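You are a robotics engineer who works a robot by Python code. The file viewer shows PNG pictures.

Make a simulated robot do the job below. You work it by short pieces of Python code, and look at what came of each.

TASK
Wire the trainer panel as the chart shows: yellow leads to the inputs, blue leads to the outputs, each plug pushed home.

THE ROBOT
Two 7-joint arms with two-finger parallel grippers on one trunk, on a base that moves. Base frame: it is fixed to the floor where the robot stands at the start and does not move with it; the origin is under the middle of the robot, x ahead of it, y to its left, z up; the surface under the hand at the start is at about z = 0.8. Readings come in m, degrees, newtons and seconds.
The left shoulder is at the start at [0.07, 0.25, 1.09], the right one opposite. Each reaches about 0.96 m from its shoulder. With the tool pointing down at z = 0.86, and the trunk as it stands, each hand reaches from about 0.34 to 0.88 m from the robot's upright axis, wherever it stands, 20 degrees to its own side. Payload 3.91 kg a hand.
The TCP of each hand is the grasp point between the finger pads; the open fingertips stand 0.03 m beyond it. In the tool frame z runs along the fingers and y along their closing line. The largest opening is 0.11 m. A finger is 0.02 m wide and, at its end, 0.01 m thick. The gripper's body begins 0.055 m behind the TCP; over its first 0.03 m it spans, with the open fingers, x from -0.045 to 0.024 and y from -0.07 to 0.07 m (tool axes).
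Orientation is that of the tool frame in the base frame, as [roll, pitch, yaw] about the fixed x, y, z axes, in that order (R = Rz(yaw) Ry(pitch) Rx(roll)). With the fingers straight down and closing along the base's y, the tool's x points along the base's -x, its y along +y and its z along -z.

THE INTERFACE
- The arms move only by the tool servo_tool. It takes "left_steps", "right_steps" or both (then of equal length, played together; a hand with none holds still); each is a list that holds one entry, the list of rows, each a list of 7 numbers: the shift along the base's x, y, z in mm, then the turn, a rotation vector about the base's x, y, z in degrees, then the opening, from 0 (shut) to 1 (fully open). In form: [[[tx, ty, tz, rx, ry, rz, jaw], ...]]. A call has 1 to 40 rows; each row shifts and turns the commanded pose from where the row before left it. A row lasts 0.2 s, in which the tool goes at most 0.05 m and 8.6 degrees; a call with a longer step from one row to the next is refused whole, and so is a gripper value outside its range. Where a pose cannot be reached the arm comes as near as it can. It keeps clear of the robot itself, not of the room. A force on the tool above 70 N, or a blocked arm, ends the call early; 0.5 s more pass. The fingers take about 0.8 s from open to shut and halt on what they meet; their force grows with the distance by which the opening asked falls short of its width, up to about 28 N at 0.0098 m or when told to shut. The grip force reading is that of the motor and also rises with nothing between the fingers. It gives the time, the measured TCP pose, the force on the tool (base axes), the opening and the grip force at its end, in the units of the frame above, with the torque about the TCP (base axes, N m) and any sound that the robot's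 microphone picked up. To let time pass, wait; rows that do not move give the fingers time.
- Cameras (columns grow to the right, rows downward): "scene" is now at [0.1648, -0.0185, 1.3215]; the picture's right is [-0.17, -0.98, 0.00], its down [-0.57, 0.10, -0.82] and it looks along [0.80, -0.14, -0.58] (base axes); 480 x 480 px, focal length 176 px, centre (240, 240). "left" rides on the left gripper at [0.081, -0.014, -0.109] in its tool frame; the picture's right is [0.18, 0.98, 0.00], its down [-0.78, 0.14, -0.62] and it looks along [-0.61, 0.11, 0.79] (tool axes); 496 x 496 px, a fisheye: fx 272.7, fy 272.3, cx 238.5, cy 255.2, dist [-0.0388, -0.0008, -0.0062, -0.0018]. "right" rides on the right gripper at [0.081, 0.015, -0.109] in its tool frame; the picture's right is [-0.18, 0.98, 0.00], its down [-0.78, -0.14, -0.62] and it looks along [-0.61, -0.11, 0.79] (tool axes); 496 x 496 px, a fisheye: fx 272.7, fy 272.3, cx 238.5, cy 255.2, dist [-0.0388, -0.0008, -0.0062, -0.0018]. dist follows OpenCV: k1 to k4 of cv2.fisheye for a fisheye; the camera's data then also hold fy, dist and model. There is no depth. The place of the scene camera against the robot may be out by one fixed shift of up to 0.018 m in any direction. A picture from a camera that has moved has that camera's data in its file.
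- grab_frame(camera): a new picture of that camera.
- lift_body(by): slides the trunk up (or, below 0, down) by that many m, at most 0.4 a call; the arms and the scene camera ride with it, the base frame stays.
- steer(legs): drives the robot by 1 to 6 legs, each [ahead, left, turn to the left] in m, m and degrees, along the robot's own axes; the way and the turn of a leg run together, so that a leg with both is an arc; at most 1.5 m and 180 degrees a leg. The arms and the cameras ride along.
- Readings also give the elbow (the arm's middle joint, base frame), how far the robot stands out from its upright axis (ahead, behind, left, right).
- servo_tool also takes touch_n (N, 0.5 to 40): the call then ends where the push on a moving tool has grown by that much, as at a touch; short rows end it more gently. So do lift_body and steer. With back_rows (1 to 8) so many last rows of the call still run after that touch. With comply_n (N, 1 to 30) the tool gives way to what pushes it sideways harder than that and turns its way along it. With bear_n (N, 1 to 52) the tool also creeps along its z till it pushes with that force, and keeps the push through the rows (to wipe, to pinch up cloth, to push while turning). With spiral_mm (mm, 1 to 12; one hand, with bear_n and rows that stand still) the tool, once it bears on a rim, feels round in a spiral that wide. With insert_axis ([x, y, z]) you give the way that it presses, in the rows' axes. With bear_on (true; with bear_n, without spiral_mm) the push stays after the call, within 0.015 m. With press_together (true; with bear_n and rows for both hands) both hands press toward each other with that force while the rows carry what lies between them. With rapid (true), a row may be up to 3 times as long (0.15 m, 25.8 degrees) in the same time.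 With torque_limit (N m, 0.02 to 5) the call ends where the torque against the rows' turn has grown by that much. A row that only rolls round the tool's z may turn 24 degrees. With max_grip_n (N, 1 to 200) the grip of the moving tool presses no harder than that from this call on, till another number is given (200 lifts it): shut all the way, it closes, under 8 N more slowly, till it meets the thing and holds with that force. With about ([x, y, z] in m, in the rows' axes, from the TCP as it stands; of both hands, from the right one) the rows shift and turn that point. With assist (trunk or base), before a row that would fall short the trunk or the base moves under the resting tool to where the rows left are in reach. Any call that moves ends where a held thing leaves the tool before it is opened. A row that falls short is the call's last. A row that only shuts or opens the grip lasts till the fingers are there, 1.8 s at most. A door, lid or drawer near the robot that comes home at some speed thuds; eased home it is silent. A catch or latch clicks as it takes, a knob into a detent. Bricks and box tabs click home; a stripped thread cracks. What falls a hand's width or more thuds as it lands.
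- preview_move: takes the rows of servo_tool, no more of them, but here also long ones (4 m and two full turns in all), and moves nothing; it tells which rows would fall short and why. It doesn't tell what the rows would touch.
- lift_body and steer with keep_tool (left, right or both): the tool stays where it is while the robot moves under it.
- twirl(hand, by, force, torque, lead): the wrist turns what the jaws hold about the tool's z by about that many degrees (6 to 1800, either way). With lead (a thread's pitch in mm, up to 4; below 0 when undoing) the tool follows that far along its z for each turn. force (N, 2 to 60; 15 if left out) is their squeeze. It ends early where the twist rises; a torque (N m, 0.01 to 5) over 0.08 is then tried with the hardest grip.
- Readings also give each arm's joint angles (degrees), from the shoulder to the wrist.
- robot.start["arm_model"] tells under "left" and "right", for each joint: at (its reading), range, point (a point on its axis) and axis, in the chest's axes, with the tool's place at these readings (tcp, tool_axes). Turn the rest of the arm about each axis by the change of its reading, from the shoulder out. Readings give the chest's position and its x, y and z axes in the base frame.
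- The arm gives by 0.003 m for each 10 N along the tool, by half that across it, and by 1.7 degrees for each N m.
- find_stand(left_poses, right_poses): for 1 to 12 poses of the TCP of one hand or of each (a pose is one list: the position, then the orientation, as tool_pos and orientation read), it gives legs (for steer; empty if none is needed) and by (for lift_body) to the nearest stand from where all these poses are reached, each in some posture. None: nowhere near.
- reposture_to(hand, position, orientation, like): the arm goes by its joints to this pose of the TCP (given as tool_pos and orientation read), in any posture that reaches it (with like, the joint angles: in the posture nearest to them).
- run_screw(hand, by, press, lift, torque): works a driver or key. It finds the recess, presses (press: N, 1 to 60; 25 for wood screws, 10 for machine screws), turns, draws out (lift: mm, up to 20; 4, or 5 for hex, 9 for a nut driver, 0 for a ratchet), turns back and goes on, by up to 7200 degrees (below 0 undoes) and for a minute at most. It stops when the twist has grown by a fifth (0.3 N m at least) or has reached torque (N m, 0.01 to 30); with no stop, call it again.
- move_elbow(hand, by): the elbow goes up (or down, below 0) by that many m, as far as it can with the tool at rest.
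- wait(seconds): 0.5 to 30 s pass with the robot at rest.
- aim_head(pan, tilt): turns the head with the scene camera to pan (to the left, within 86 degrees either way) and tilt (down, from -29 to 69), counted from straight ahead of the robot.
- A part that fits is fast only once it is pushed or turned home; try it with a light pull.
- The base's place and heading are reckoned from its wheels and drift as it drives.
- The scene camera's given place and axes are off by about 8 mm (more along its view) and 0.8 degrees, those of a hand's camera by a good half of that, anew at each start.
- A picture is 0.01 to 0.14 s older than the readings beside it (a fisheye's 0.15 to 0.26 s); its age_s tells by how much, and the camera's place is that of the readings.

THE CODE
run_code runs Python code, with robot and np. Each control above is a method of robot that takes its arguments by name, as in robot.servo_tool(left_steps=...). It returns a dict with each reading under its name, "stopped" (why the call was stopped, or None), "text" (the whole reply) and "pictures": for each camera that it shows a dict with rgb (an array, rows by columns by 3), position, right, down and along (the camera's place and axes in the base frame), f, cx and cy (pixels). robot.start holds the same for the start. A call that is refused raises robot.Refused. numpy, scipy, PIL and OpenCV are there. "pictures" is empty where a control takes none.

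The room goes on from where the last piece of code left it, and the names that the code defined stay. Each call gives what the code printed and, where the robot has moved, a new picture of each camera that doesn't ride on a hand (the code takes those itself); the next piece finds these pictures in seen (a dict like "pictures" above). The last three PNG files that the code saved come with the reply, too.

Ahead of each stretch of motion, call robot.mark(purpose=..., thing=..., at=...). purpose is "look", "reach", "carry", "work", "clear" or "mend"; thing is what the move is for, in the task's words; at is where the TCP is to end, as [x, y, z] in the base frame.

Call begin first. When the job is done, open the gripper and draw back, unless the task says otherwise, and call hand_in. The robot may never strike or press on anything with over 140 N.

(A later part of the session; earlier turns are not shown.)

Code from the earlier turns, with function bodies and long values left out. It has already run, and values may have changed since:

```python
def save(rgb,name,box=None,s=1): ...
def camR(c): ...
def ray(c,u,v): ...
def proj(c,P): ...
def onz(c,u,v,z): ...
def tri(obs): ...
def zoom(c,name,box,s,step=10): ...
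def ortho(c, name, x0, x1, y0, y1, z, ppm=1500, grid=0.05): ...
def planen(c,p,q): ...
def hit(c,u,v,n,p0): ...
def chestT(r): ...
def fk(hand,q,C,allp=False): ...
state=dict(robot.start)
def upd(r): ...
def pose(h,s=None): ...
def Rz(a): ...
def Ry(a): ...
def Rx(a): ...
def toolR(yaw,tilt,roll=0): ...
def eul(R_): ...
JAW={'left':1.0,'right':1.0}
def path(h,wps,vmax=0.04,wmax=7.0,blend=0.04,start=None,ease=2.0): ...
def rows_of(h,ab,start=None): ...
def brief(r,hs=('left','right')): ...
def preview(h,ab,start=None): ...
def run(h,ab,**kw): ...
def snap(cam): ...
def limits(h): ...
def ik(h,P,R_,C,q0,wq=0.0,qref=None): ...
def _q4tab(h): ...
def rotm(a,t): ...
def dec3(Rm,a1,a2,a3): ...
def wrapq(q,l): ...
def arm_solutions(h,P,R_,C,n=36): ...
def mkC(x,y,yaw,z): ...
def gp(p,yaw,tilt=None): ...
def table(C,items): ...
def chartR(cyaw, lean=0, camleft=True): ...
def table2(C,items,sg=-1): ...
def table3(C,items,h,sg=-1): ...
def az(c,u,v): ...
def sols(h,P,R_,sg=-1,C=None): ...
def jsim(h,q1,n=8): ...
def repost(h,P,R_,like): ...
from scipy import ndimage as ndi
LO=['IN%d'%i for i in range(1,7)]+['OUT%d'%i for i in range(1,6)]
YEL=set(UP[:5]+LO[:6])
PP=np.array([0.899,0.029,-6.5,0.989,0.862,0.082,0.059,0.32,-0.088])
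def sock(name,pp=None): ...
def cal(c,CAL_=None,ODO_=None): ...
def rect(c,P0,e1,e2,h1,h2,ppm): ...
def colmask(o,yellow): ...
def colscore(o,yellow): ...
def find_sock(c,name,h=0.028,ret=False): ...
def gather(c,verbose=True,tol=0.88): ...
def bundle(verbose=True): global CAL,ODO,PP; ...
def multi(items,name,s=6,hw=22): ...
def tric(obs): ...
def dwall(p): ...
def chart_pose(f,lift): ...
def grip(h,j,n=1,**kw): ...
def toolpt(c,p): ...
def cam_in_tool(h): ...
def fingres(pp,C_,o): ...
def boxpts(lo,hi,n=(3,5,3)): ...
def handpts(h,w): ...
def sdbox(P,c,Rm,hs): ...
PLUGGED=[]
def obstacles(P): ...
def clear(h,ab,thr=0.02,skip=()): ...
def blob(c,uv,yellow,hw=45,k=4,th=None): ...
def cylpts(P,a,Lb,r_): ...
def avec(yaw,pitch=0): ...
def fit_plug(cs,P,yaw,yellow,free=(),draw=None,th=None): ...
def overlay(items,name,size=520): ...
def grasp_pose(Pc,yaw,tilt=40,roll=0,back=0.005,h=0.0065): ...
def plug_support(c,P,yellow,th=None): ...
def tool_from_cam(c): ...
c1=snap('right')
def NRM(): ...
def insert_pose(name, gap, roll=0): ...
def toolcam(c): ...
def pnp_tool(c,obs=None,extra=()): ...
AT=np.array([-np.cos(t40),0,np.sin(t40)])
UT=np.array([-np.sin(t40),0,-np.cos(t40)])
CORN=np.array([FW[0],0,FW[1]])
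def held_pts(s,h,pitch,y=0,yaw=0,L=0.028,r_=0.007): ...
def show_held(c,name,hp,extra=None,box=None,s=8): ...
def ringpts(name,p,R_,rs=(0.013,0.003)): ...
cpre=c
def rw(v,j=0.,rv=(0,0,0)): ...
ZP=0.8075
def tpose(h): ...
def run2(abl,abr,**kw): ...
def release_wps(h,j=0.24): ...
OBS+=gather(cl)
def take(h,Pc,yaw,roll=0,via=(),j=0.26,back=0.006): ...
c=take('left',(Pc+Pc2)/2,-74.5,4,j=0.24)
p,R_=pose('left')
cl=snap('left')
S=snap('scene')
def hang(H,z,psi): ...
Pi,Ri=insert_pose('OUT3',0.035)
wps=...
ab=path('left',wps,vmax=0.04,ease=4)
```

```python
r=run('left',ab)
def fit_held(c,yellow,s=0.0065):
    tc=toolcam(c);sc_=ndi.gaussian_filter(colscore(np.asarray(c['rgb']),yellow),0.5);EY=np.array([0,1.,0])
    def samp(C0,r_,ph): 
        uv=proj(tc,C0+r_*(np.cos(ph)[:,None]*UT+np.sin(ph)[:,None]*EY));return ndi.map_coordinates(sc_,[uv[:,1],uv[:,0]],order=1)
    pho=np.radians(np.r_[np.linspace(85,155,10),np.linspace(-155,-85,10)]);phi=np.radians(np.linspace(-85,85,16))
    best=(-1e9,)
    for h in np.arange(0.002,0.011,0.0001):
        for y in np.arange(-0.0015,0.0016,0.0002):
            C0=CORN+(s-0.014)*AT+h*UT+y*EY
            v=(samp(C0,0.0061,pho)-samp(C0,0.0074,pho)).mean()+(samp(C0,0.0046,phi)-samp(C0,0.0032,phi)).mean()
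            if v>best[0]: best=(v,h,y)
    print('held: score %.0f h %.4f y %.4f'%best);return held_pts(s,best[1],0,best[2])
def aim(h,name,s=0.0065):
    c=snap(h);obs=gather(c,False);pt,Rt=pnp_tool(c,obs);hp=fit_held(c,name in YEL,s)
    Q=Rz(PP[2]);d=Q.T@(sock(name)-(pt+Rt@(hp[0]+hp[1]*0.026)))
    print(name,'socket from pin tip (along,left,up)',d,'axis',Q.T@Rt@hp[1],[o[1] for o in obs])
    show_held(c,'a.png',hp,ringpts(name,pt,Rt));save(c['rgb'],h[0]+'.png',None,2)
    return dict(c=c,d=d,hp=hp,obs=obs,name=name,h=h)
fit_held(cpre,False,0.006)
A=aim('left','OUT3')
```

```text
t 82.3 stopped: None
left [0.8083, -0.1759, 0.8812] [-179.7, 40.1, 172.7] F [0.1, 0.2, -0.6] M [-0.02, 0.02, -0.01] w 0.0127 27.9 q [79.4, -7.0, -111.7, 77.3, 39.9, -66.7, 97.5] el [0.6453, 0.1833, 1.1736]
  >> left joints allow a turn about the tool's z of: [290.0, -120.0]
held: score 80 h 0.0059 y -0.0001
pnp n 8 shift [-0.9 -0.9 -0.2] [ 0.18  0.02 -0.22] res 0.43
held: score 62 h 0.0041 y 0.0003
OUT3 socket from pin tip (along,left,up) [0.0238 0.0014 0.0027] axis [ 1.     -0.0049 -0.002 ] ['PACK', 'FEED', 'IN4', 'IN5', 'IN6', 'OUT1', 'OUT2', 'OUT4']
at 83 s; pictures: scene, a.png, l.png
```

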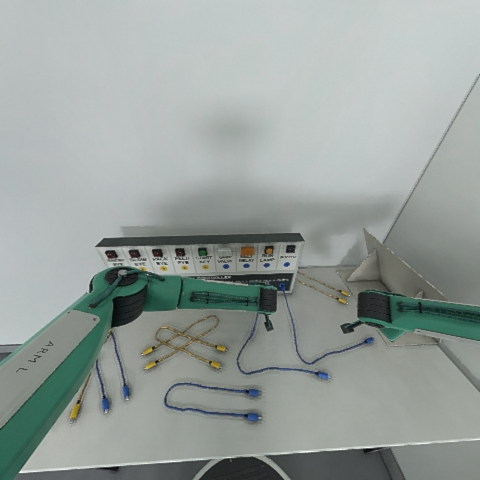

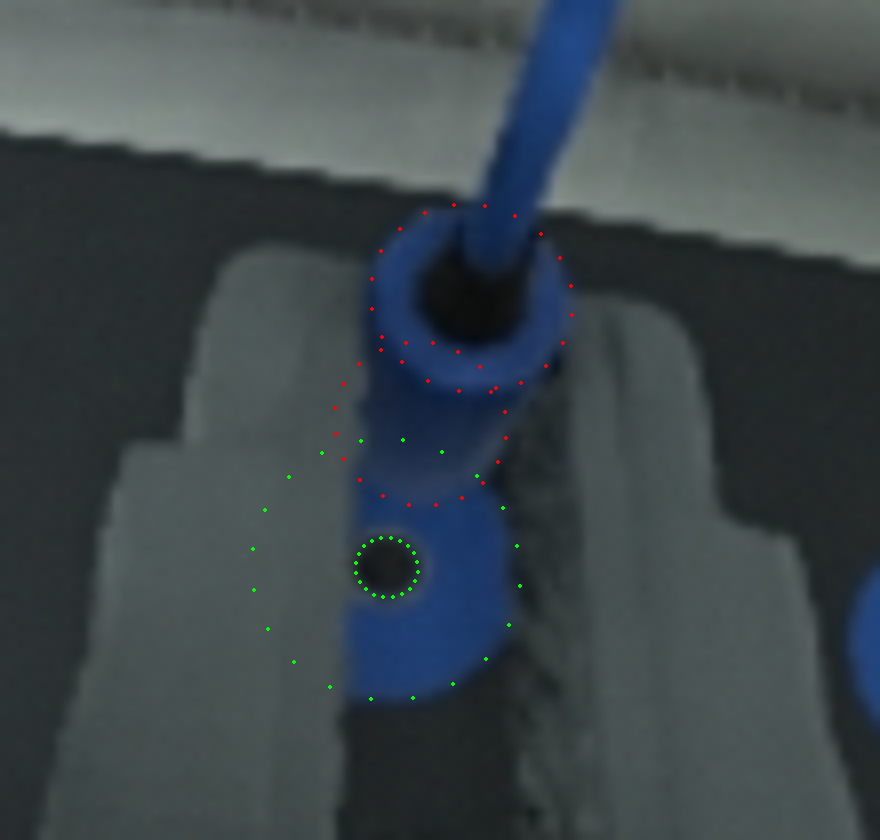

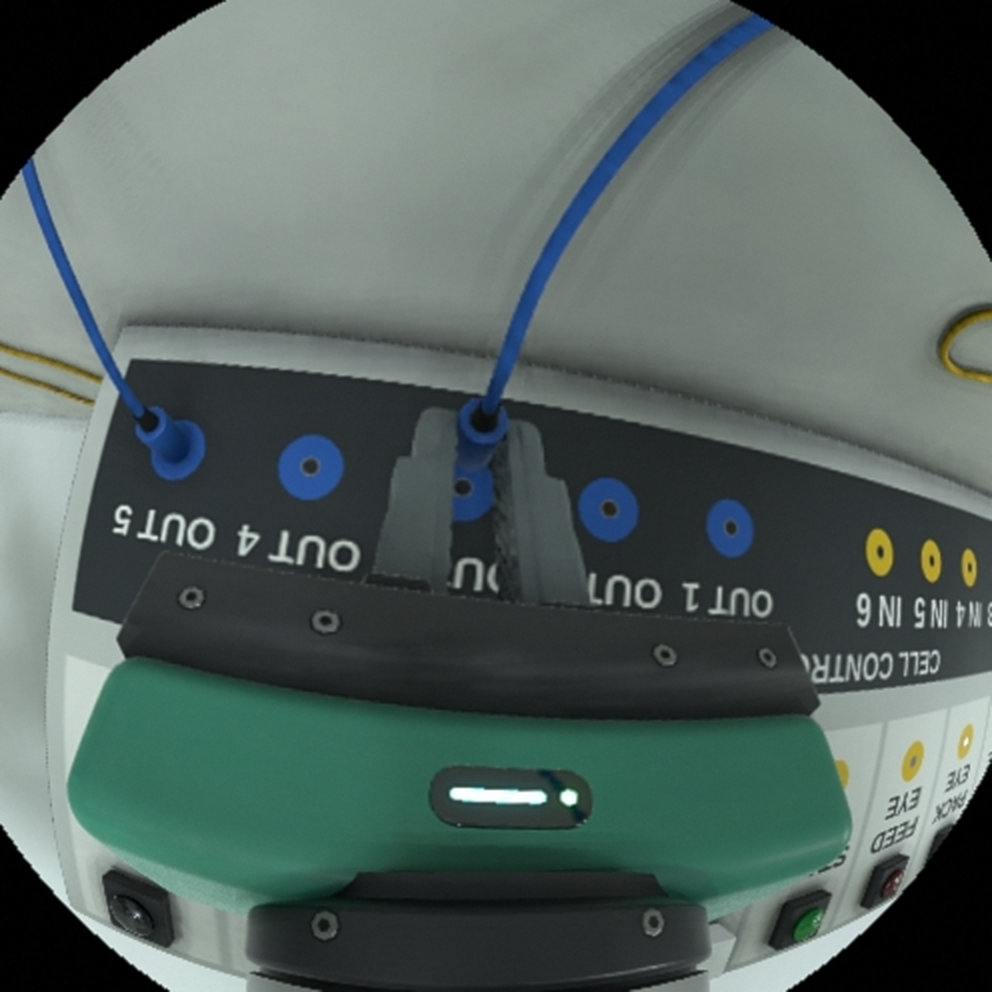

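```python
def front_rim(c,hp,L=0.028):
    tc=toolcam(c);im=ndi.gaussian_filter(np.asarray(c['rgb']).astype(float),(0.4,0.4,0));EY=np.array([0,1.,0])
    sg=1 if c['cam']=='left' else -1
    ph=np.radians(np.linspace(-30,30,13)-sg*12);C0=hp[0]+AT*L/2
    dh=np.arange(-0.004,0.0035,0.0001);prof=[]
    for x in dh:
        uv=proj(tc,C0+x*UT+0.007*(np.cos(ph)[:,None]*UT+np.sin(ph)[:,None]*EY))
        prof.append([ndi.map_coordinates(im[...,k],[uv[:,1],uv[:,0]],order=1).mean() for k in range(3)])
    prof=np.array(prof);g=np.linalg.norm(prof[8:]-prof[:-8],axis=1);i=np.argmax(g)
    return dh[i+4],g[i]
for cc_ in [c1,cpre,c,cl,A['c']]:
    hp_=fit_held(cc_,False);print(cc_['id'],cc_['cam'],front_rim(cc_,hp_))
```

```text
held: score 53 h 0.0062 y -0.0001
21 right (np.float64(-0.0009000000000000054), np.float64(30.175944567642283))
held: score 80 h 0.0057 y -0.0001
23 right (np.float64(0.00019999999999999272), np.float64(10.097186756821559))
held: score 42 h 0.0041 y 0.0001
37 left (np.float64(-0.0003000000000000064), np.float64(16.538083147917853))
held: score 64 h 0.0042 y 0.0001
40 left (np.float64(-0.002900000000000002), np.float64(21.939374038447387))
held: score 62 h 0.0041 y 0.0003
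44 left (np.float64(0.002999999999999988), np.float64(16.150892791473975))
at 83 s; pictures: none, as the robot has not moved
```

```python
def seat_state(A):
    h=A['h'];c=snap(h);pt,Rt=pnp_tool(c);Q=Rz(PP[2]);d=Q.T@(sock(A['name'])-(pt+Rt@A['hp'][0]))
    F=Q.T@np.array(state[h+'_ft_force']);print('  socket from plug centre',d,'F (pull+,left,up)',F.round(1))
    show_held(c,'a.png',A['hp'],ringpts(A['name'],pt,Rt));return d,F
def push(A,dy=0,dz=0,fmax=18):
    h=A['h'];Q=Rz(PP[2]);d=A['d']+[0,dy,dz];L1=d[0]-0.004
    robot.mark(purpose='work',thing='%s plug into %s'%('yellow' if A['name'] in YEL else 'blue',LABEL[A['name']]),at=[float(x) for x in pose(h)[0]+Q@(d+[0.012,0,0])])
    n=max(2,int(np.ceil(L1/0.005)))
    rows=[rw(Q@np.array([L1/n,d[1]/2*(i<2),d[2]/2*(i<2)])) for i in range(n)]+[rw(Q@np.array([0.002,0,0]))]*15+[rw(Q@np.array([-0.002,0,0]))]+[rw((0,0,0))]*2
    r=upd(robot.servo_tool(**{h+'_steps':[rows]},touch_n=fmax,back_rows=3));brief(r,(h,))
    return r,seat_state(A)
LABEL={'ENTRY':'ENTRY EYE','SLOW':'SLOW EYE','PACK':'PACK EYE','FEED':'FEED EYE','START':'START KEY','GRIP':'GRIP VALVE','BELT':'BELT RELAY','RUN':'RUN LAMP','BUZZ':'BUZZER'}
LABEL.update({n:n[:-1]+' '+n[-1] for n in LO})
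r,_=push(A,dz=-0.0004)
```

```text
t 87.1 stopped: None
left [0.8458, -0.1782, 0.8847] [179.7, 40.1, 172.8] F [1.8, 2.1, -0.4] M [0.03, -0.03, 0.04] w 0.0127 27.7 q [79.4, -8.4, -111.0, 70.1, 42.3, -63.4, 92.6] el [0.647, 0.1735, 1.1684]
  >> left joints allow a turn about the tool's z of: [280.0, -120.0] | a touch in row 17; it went on from row 20 | heard: snap
pnp n 7 shift [-1.4 -2.3 -1.1] [ 0.22  0.04 -0.22] res 0.5
  socket from plug centre [ 0.0131 -0.0001  0.0001] F (pull+,left,up) [ 1.5  2.3 -0.4]
at 87 s; pictures: scene, a.png
```

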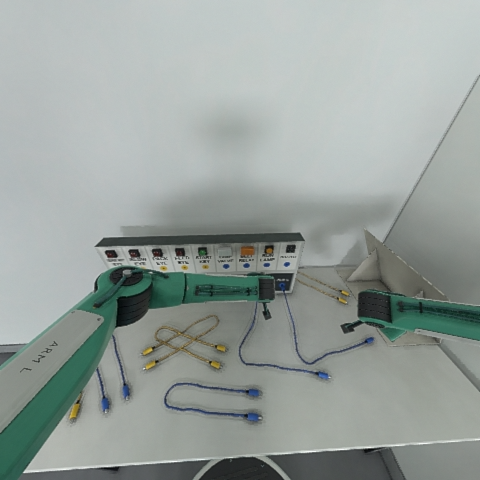

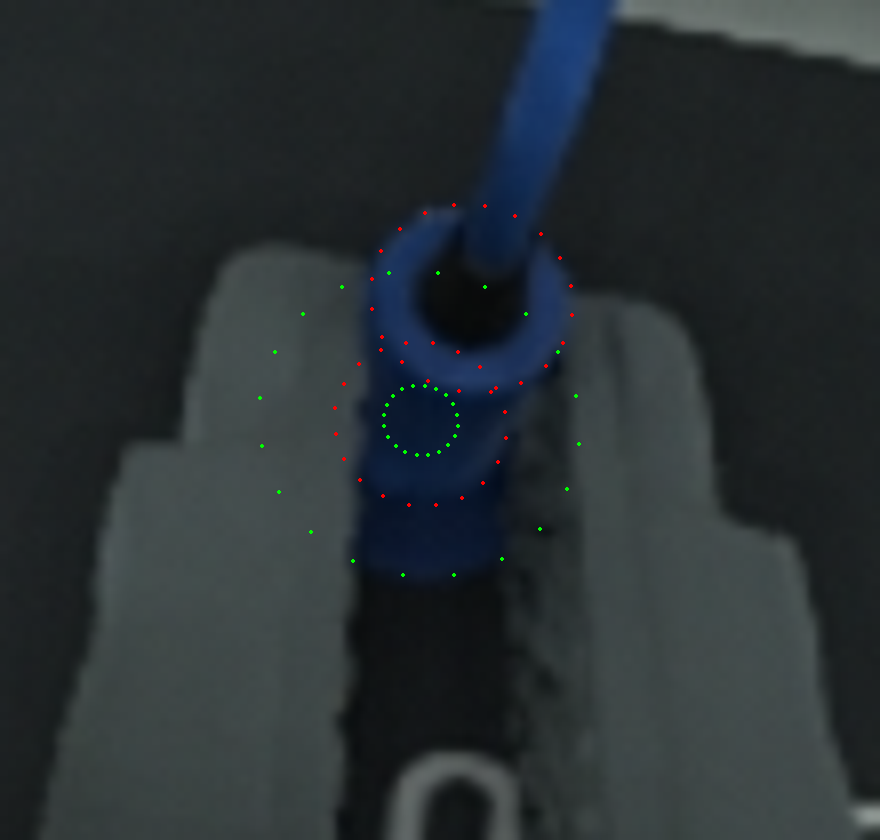

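```python
PLUGGED.append('OUT3');OBS+=A['obs']
def hover(h,Pc,yaw,after=None,via=(),hh=0.09,j=0.28,label='',yellow=False,roll=0,dry=False,vmax=0.04):
    Pg,Rg=grasp_pose(Pc,yaw,40,roll,back=0.006)
    wps=(release_wps(h) if after else [])+list(via)+[(Pg+[0,0,hh],Rg,j)]
    j0=JAW[h]
    if after: JAW[h]=0.24
    ab=path(h,wps,vmax=vmax);JAW[h]=j0
    w=clear(h,ab[2:] if after else ab,0.02);pv=preview(h,ab)
    if dry or 'every row is in reach' not in pv['text']: return None
    if after:
        robot.mark(purpose='clear',thing='plug in '+LABEL[after],at=[float(x) for x in wps[1][0]]);grip(h,0.24)
    robot.mark(purpose='reach',thing=label,at=[float(x) for x in Pg])
    run2(*((ab,None) if h=='left' else (None,ab)))
    c=snap(h);save(c['rgb'],h[0]+'.png',None,2)
    P,v=fit_plug([c],Pc,yaw,yellow,(),'a.png');print('plug',P,round(v['yaw'],1),'rms',round(v['rms'],2))
    return P,v['yaw']
H=hover('left',(0.5295,-0.0965,ZP),-104,after='OUT3',label='third blue lead, first plug (for OUT 2)')
```

```text
clearance(<0.02): {} rows 17
every row is in reach
t 88.5 stopped: None
left [0.8442, -0.1779, 0.8853] [179.8, 40.1, 172.7] F [0.9, 0.2, -0.8] M [-0.02, 0.01, 0.02] w 0.0267 0.0 q [79.5, -8.3, -110.9, 70.4, 42.4, -63.5, 92.6] el [0.6461, 0.1765, 1.1689]
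  >> left joints allow a turn about the tool's z of: [280.0, -120.0]
t 93.3 stopped: None
left [0.5337, -0.0792, 0.9187] [-179.9, 40.0, 76.0] F [1.1, -0.7, 0.4] M [0.0, 0.01, 0.01] w 0.03 0.1 q [102.1, 8.3, -134.7, 122.0, 36.5, -10.1, 46.7] el [0.6502, 0.2977, 1.3203]
  >> left joints allow a turn about the tool's z of: [320.0, -220.0]
plug [ 0.5296 -0.0964  0.8075] -104.8 rms 0.5
at 93 s; pictures: scene, l.png, a.png
```

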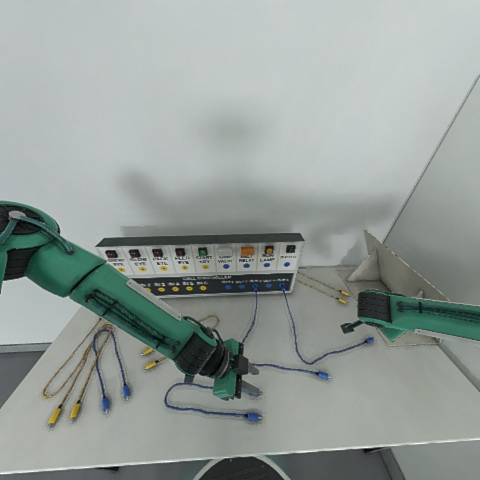

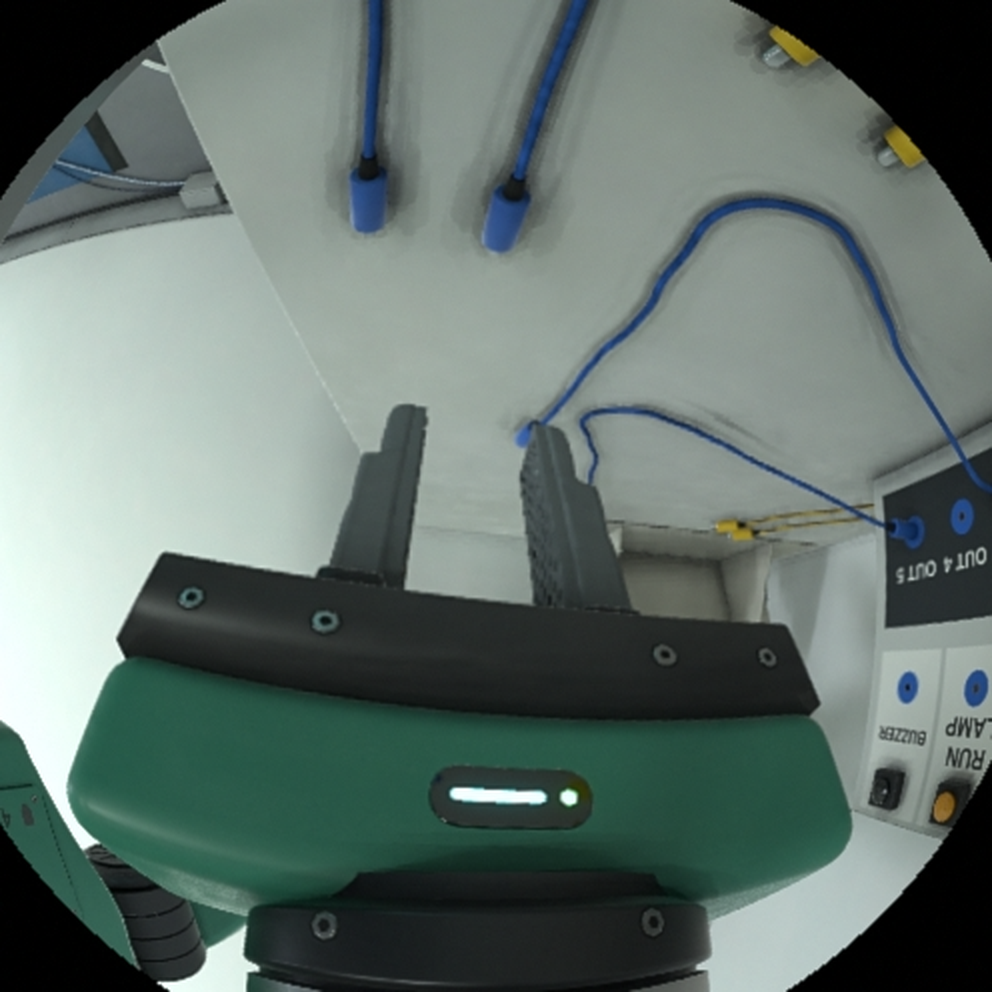

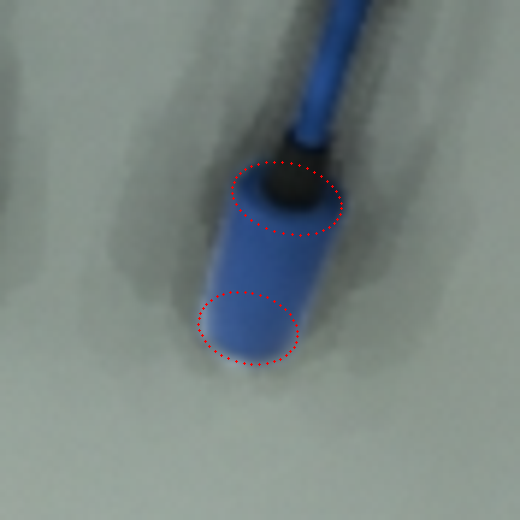

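```python
def carry_wps(p,R_,name,via=(),roll=0,lift=0.06):
    Pi,Ri=insert_pose(name,0.035,roll)
    return [(p+[0,0,lift],R_,0)]+list(via)+[(Pi-NRM()*0.06+[0,0,0.025],Ri,0),(Pi-NRM()*0.015,Ri,0),(Pi,Ri,0)]
def check_chain(h,H,name,via=(),roll=0,groll=0):
    Pg,Rg=grasp_pose(H[0],H[1],40,groll,back=0.006)
    ab=path(h,[(Pg,Rg,0.26)]+carry_wps(Pg,Rg,name,via,roll)+[(*insert_pose(name,-0.003,roll),0)],vmax=0.048,wmax=8.4,ease=0.3)
    if len(ab)>40: ab=ab[::2]+[ab[-1]]
    return 'every row is in reach' in preview(h,ab)['text']
def carry(h,name,via=(),roll=0,lift=0.06,vmax=0.04,ease=2.5):
    p,R_=pose(h);ab=path(h,carry_wps(p,R_,name,via,roll,lift),vmax=vmax,ease=ease)
    clear(h,ab[2:],0.015);pv=preview(h,ab[:40])
    if 'every row is in reach' not in pv['text']: return None
    robot.mark(purpose='carry',thing='%s plug to %s'%('yellow' if name in YEL else 'blue',LABEL[name]),at=[float(x) for x in ab[-1][0]])
    run2(*((ab,None) if h=='left' else (None,ab)))
    return aim(h,name)
if check_chain('left',H,'OUT2'):
    c=take('left',*H)
```

```text
every row is in reach
t 97.3 stopped: None
left [0.5344, -0.0779, 0.8295] [179.9, 39.8, 75.2] F [-0.4, 0.2, 0.5] M [-0.03, 0.01, 0.0] w 0.0122 27.5 q [88.8, 8.6, -136.4, 113.5, 30.5, -11.5, 42.2] el [0.6588, 0.2973, 1.2259]
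  >> left joints allow a turn about the tool's z of: [290.0, -240.0] | a touch in row 6; it went on from row 7
corner [ 0.5316 -0.0895  0.8002] plug centre in (along,left,up) of corner [ 0.0071 -0.0001  0.0073]
at 97 s; pictures: scene, a.png
```

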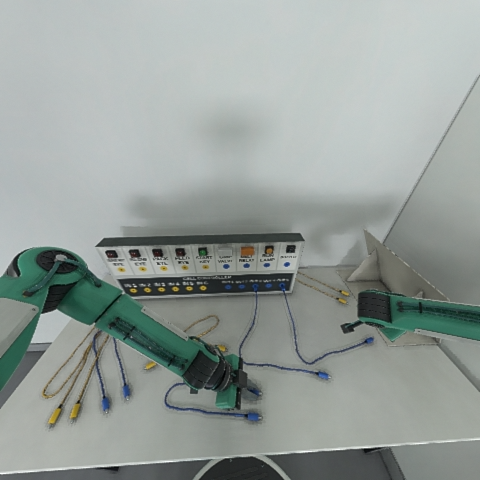

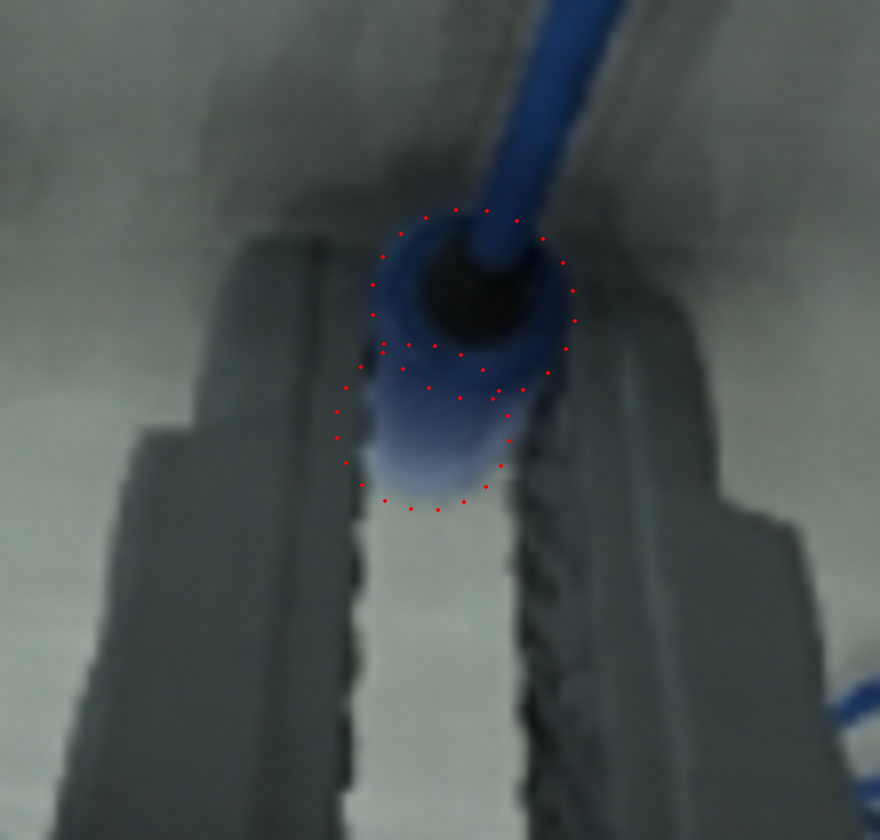

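```python
A=carry('left','OUT2',via=[((0.60,-0.12,1.03),toolR(-60,40),0)])
```

```text
clearance(<0.015): {} rows 18
every row is in reach
t 101.8 stopped: None
left [0.8157, -0.1162, 0.8816] [179.9, 40.0, 172.3] F [0.5, 0.4, 0.3] M [0.0, -0.03, 0.0] w 0.0122 28.3 q [80.2, 1.0, -112.0, 84.6, 37.8, -66.1, 97.5] el [0.6499, 0.2415, 1.1749]
  >> left joints allow a turn about the tool's z of: [290.0, -130.0]
pnp n 9 shift [-1.5 -1.9  0.8] [ 0.14  0.01 -0.21] res 0.84
held: score 46 h 0.0051 y 0.0001
OUT2 socket from pin tip (along,left,up) [ 0.0237  0.0026 -0.    ] axis [ 1.     -0.007  -0.0028] ['PACK', 'FEED', 'BUZZ', 'IN3', 'IN4', 'IN5', 'IN6', 'OUT1', 'OUT4']
at 102 s; pictures: scene, a.png, l.png
```

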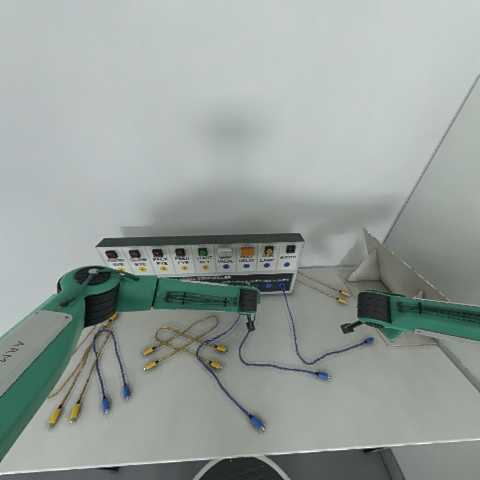

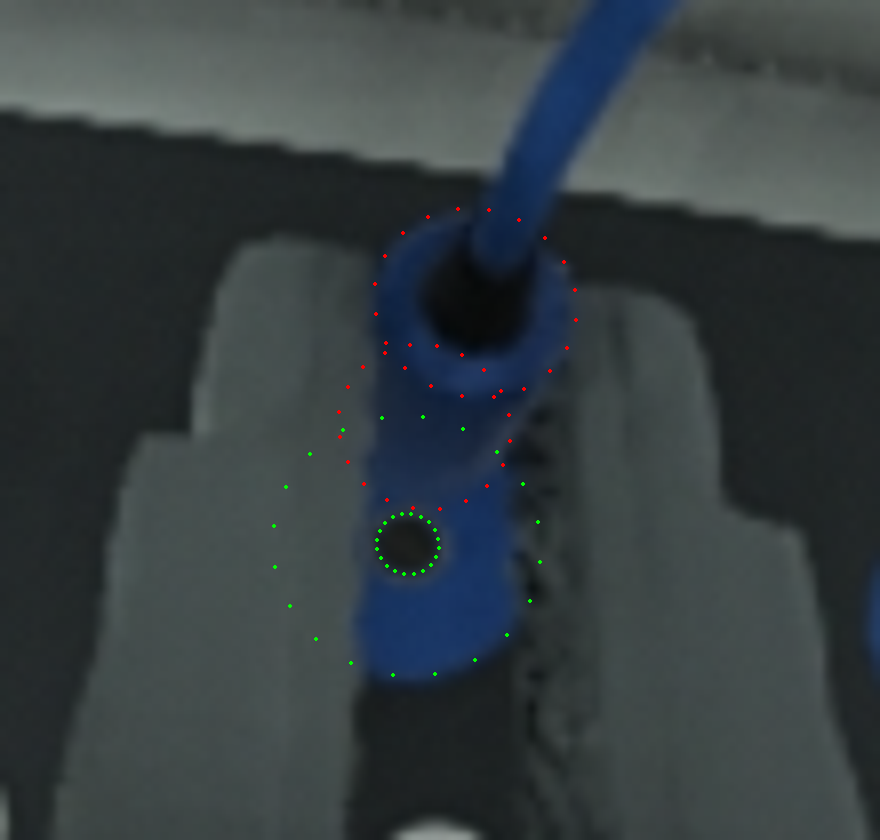

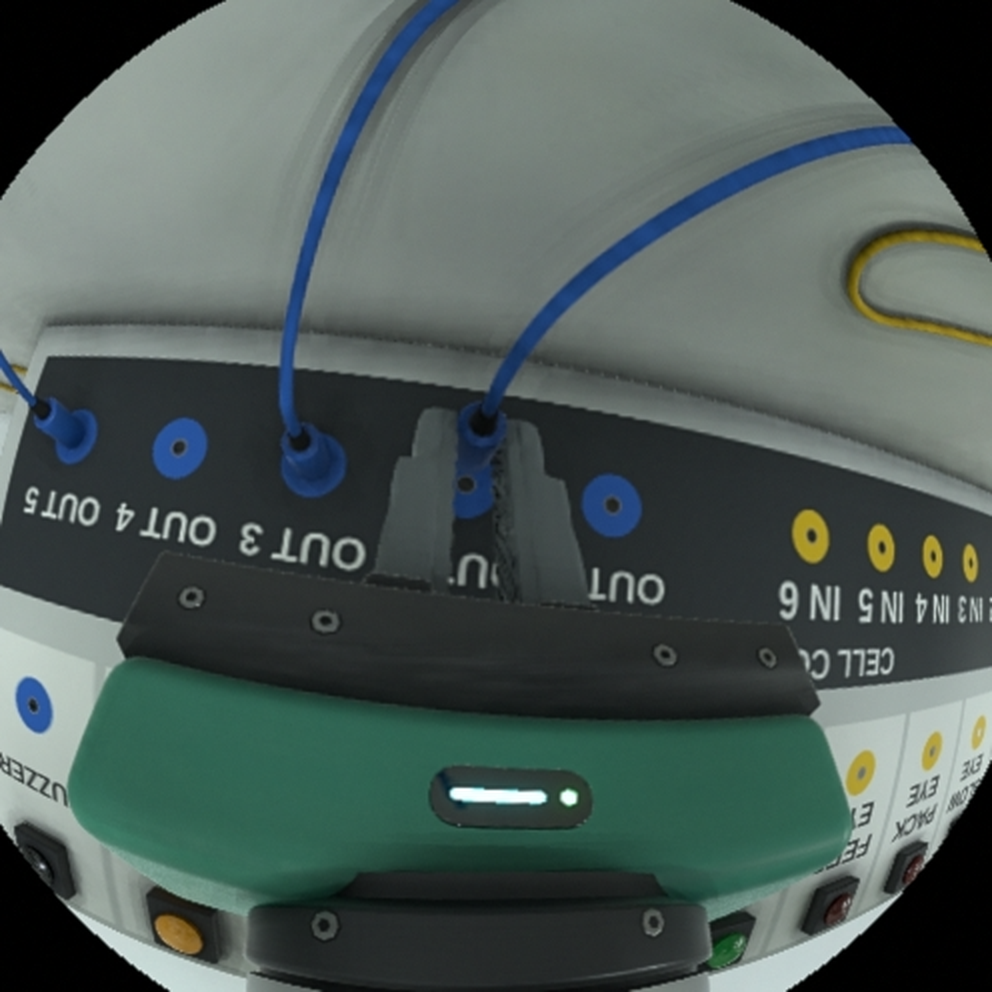

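```python
def push(A,dy=0,dz=0,fmax=18):
    h=A['h'];Q=Rz(PP[2]);d=A['d']+[0,dy,dz];L1=d[0]-0.004
    robot.mark(purpose='work',thing='%s plug into %s'%('yellow' if A['name'] in YEL else 'blue',LABEL[A['name']]),at=[float(x) for x in pose(h)[0]+Q@(d+[0.012,0,0])])
    n=max(2,int(np.ceil(L1/0.005)))
    rows=[rw(Q@np.array([L1/n,d[1]/2*(i<2),d[2]/2*(i<2)])) for i in range(n)]+[rw(Q@np.array([0.002,0,0]))]*15+[rw(Q@np.array([-0.003,0,0]))]+[rw((0,0,0))]*2
    r=upd(robot.servo_tool(**{h+'_steps':[rows]},touch_n=fmax,back_rows=3));brief(r,(h,))
    d,F=seat_state(A);ok='snap' in r['text'] and d[0]<0.017 and F[0]>0.8
    print('SEATED' if ok else '!! CHECK')
    if ok: PLUGGED.append(A['name'])
    return ok
ok=push(A,dz=0.0008)
S=snap('scene');ortho(cal(S),'l.png',0.35,1.0,-0.8,0.6,ZP,1100)
```

```text
t 106.4 stopped: None
left [0.8521, -0.1178, 0.8827] [-179.9, 40.4, 172.6] F [3.9, -1.9, -0.7] M [-0.09, -0.03, -0.06] w 0.0122 28.0 q [80.0, 0.2, -111.2, 78.5, 39.0, -62.5, 93.7] el [0.654, 0.233, 1.1732]
  >> left joints allow a turn about the tool's z of: [290.0, -130.0] | a touch in row 17; it went on from row 20 | heard: snap
pnp n 8 shift [-1.2 -2.3 -0.1] [ 0.07  0.06 -0.22] res 0.91
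  socket from plug centre [ 0.0138 -0.0003  0.0001] F (pull+,left,up) [ 4.1 -1.4 -0.7]
SEATED
at 106 s; pictures: scene, a.png, l.png
```

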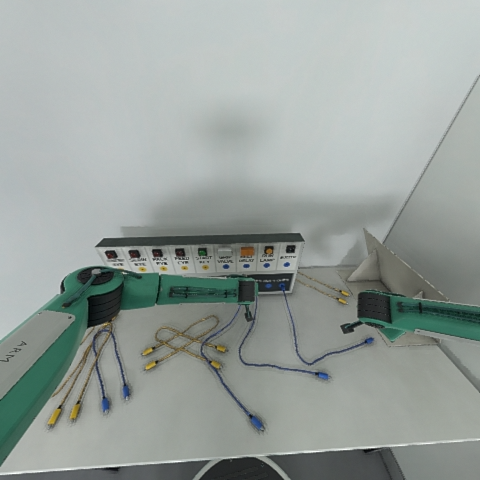

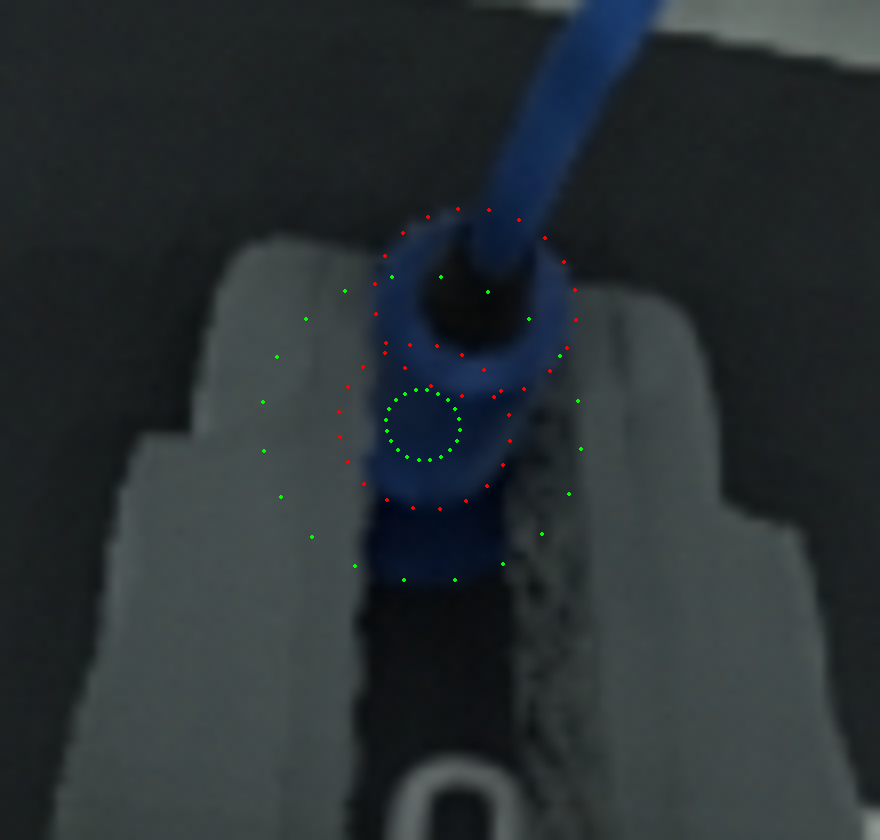

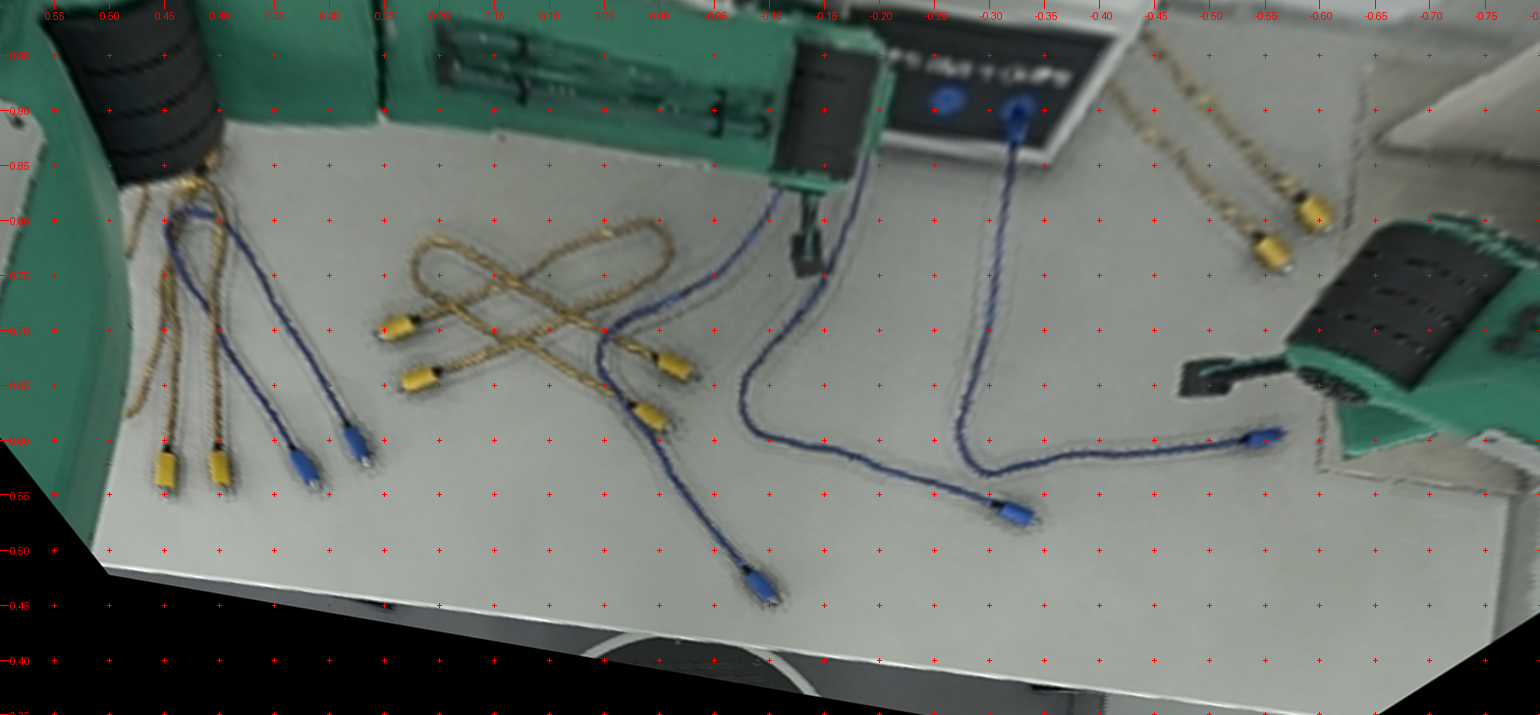

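```python
def opts(P,yaw,roll=0,hands=('left','right')):
    Pg,Rg=grasp_pose(P,yaw,40,roll);o=[]
    for h in hands:
        for sg in(-1,1):
            s=sols(h,Pg,Rg,sg)
            if s: o.append('%s%+d m%d %s el%s'%(h[0],sg,s[0][0],s[0][1].round(0).astype(int),s[0][2].round(2)))
    print(np.round(P,3),yaw);print('    '+'\n    '.join(o))
for P,yw in(((0.58,0.32,ZP),125),((0.58,0.32,ZP),150),((0.598,0.278,ZP),-153),((0.533,-0.325,ZP),-108),((0.467,-0.093,ZP),-138),((0.602,-0.5465,ZP),-80)): opts(P,yw)
for n in('GRIP','BELT','RUN','BUZZ'): opts(sock(n)-NRM()*0.014,PP[2])
```

```text
[0.58  0.32  0.808] 125
    l-1 m10 [  85   38 -130  108   85  -89 -162] el[0.58 0.48 1.21]
    l+1 m17 [  77   42 -118  108 -101   97   17] el[0.56 0.5  1.17]
    r-1 m11 [ 53 -12 -87  67  85 -59 -56] el[ 0.57 -0.15  1.02]
    r+1 m11 [ 53 -12 -87  67 -95  59 124] el[ 0.57 -0.15  1.02]
[0.58  0.32  0.808] 150
    l-1 m19 [  74   46 -112  102   91  -95 -152] el[0.54 0.52 1.17]
    l+1 m22 [  83   43 -125  102  -83   87   28] el[0.56 0.51 1.2 ]
    r-1 m1 [ 57 -21 -89  48 100 -74 -88] el[ 0.57 -0.09  1.05]
    r+1 m1 [ 57 -21 -89  48 -80  74  92] el[ 0.57 -0.09  1.05]
[0.598 0.278 0.808] -153
    l-1 m36 [  68   55 -102   96  112  -78 -120] el[0.49 0.56 1.16]
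    l+1 m36 [  68   55 -102   96  -68   78   60] el[0.49 0.56 1.16]
[ 0.533 -0.325  0.808] -108
    l-1 m15 [ 47  -7 -88  82  62 -54 -25] el[0.55 0.18 0.98]
    l+1 m15 [  47   -7  -88   82 -118   54  155] el[0.55 0.18 0.98]
    r-1 m9 [  82   39 -131  120   71  -94 -162] el[ 0.58 -0.49  1.19]
    r+1 m16 [  82   39 -131  120 -109   94   18] el[ 0.58 -0.49  1.19]
[ 0.467 -0.093  0.808] -138
    l-1 m35 [ 41  20 -82 109  77 -72 -59] el[0.51 0.37 0.96]
    l+1 m35 [  41   20  -82  109 -103   72  121] el[0.51 0.37 0.96]
    r-1 m27 [  75   13 -120  108   99  -86 -126] el[ 0.64 -0.32  1.14]
    r+1 m27 [  75   13 -120  108  -81   86   54] el[ 0.64 -0.32  1.14]
[ 0.602 -0.546  0.808] -80
    r-1 m28 [  63   75 -106  115   32  -86  141] el[ 0.37 -0.63  1.19]
    r+1 m16 [  63   75 -106  115 -148   86  -39] el[ 0.37 -0.63  1.19]
[ 0.877 -0.06   0.984] -7.478796708325203
    l-1 m35 [ 75  13 -86  91  37 -78  74] el[0.64 0.32 1.15]
    l+1 m32 [  96    9 -112   91 -128   63  -89] el[0.66 0.29 1.28]
    r-1 m37 [  88   23 -102   99   45  -77   94] el[ 0.64 -0.39  1.23]
    r+1 m33 [  96   21 -112   99 -130   71  -80] el[ 0.64 -0.38  1.28]
[ 0.866 -0.141  0.984] -7.478796708325203
    l-1 m24 [ 77   2 -88  83  38 -79  77] el[0.65 0.24 1.16]
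    l+1 m24 [  83    1  -96   83 -136   75  -97] el[0.66 0.24 1.2 ]
    r-1 m37 [  88   35 -102  107   43  -75   91] el[ 0.6  -0.46  1.23]
    r+1 m30 [  97   32 -113  107 -133   69  -83] el[ 0.61 -0.45  1.28]
[ 0.856 -0.223  0.984] -7.478796708325203
    l-1 m12 [ 77 -10 -89  71  38 -79  78] el[0.64 0.16 1.17]
    l+1 m12 [  77  -10  -89   71 -142   79 -102] el[0.64 0.16 1.17]
    r-1 m32 [ 75  47 -86 111  39 -77  78] el[ 0.54 -0.53  1.17]
    r+1 m28 [  97   44 -114  111 -135   65  -89] el[ 0.56 -0.52  1.28]
[ 0.845 -0.304  0.984] -7.478796708325203
    r-1 m30 [ 67  57 -77 114  39 -72  69] el[ 0.48 -0.58  1.16]
    r+1 m27 [  96   56 -113  114 -136   61  -97] el[ 0.5  -0.57  1.27]
at 106 s; pictures: none, as the robot has not moved
```

```python
OBS+=A['obs']
H=hover('left',(0.598,0.278,ZP),-153,after='OUT2',label='fourth blue lead, first plug (for OUT 1)')
```

```text
clearance(<0.02): {} rows 24
every row is in reach
t 107.4 stopped: None
left [0.8503, -0.1165, 0.8828] [-179.9, 40.4, 172.4] F [0.4, 0.0, -0.2] M [-0.01, -0.01, -0.01] w 0.0263 0.2 q [80.0, 0.2, -111.1, 78.5, 39.2, -62.5, 93.4] el [0.6544, 0.2329, 1.1761]
  >> left joints allow a turn about the tool's z of: [290.0, -130.0]
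t 115.0 stopped: None
left [0.6138, 0.2852, 0.9211] [179.8, 39.8, 26.8] F [-0.7, 0.1, 0.1] M [0.01, 0.03, 0.0] w 0.0305 0.1 q [68.7, 60.0, -90.5, 105.1, 112.4, -88.0, -112.2] el [0.4634, 0.587, 1.1711]
  >> left joints allow a turn about the tool's z of: [60.0, -290.0]
plug [0.5961 0.2765 0.8075] -151.1 rms 0.84
at 115 s; pictures: scene, l.png, a.png
```

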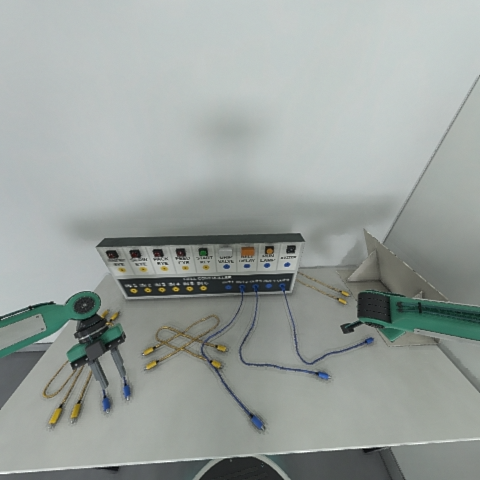

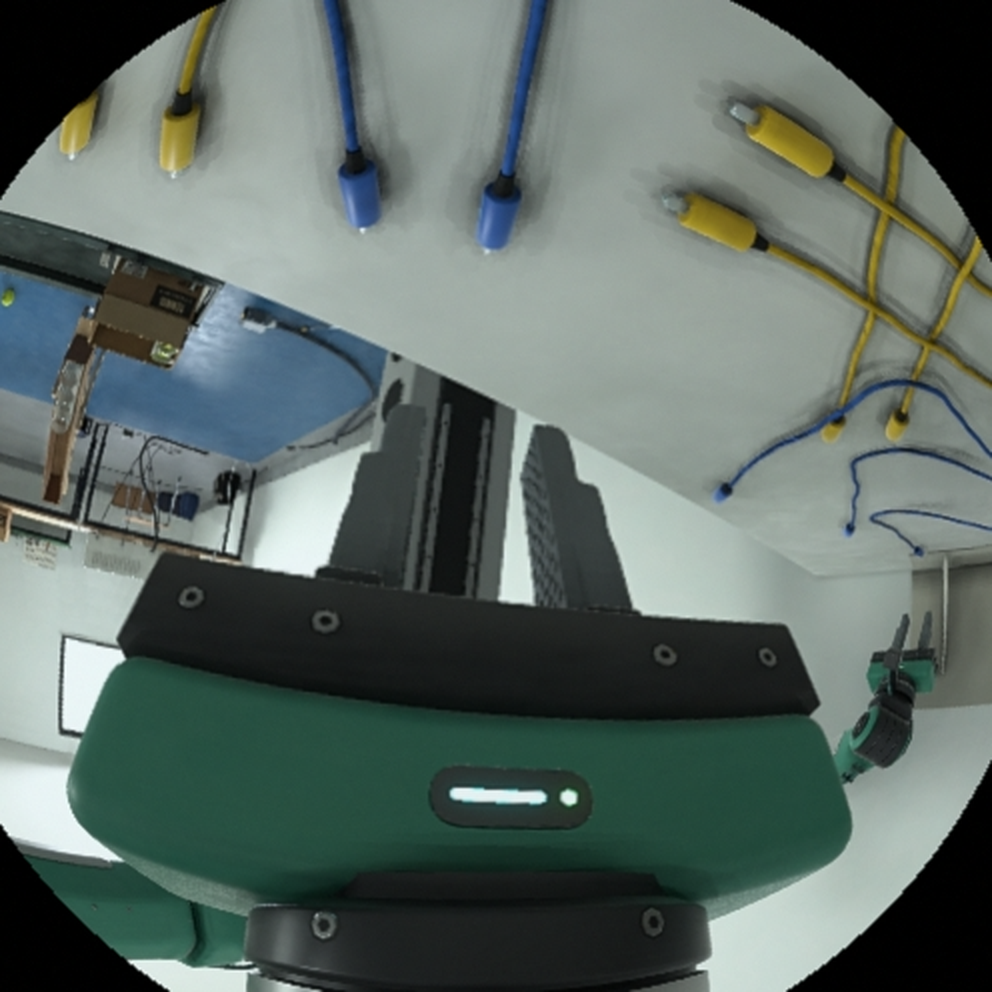

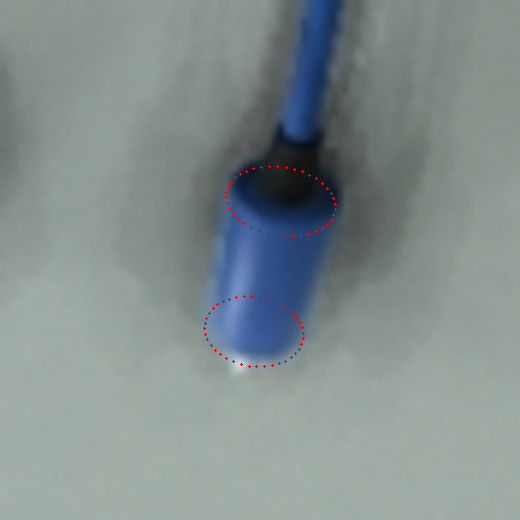

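```python
H=(np.array([0.597,0.2772,ZP]),-152.3)
via=[((0.57,0.17,0.99),toolR(-115,40),0),((0.64,0.0,1.06),toolR(-55,40),0)]
if check_chain('left',H,'OUT1',via):
    c=take('left',*H)
    if c is not None and 0.011<state['left_gripper_width']<0.0145: A=carry('left','OUT1',via)
```

```text
every row is in reach
t 118.8 stopped: None
left [0.6121, 0.2848, 0.8291] [-180.0, 40.1, 27.6] F [-0.8, -0.4, -0.2] M [-0.02, -0.01, -0.01] w 0.0124 28.2 q [61.8, 55.8, -93.7, 97.0, 108.2, -81.3, -117.8] el [0.4723, 0.5691, 1.1326]
  >> left joints allow a turn about the tool's z of: [50.0, -300.0] | a touch in row 5; it went on from row 7
corner [0.6014 0.2799 0.8002] plug centre in (along,left,up) of corner [0.0051 0.0003 0.0073]
clearance(<0.015): {} rows 25
every row is in reach
t 125.0 stopped: None
left [0.8239, -0.0566, 0.8822] [179.8, 40.0, 172.9] F [-0.1, -0.2, 0.0] M [0.02, 0.01, -0.02] w 0.0124 28.0 q [60.8, 12.3, -87.0, 90.5, 22.6, -75.4, 77.1] el [0.6053, 0.3186, 1.0598]
  >> left joints allow a turn about the tool's z of: [300.0, -140.0]
pnp n 10 shift [-1.4 -1.9 -0.2] [ 0.08  0.1  -0.36] res 1.02
held: score 49 h 0.0048 y 0.0003
OUT1 socket from pin tip (along,left,up) [0.0234 0.002  0.0012] axis [ 1.     -0.001  -0.0039] ['ENTRY', 'SLOW', 'PACK', 'RUN', 'IN2', 'IN3', 'IN4', 'IN5', 'IN6', 'OUT4']
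at 125 s; pictures: scene, a.png, l.png
```

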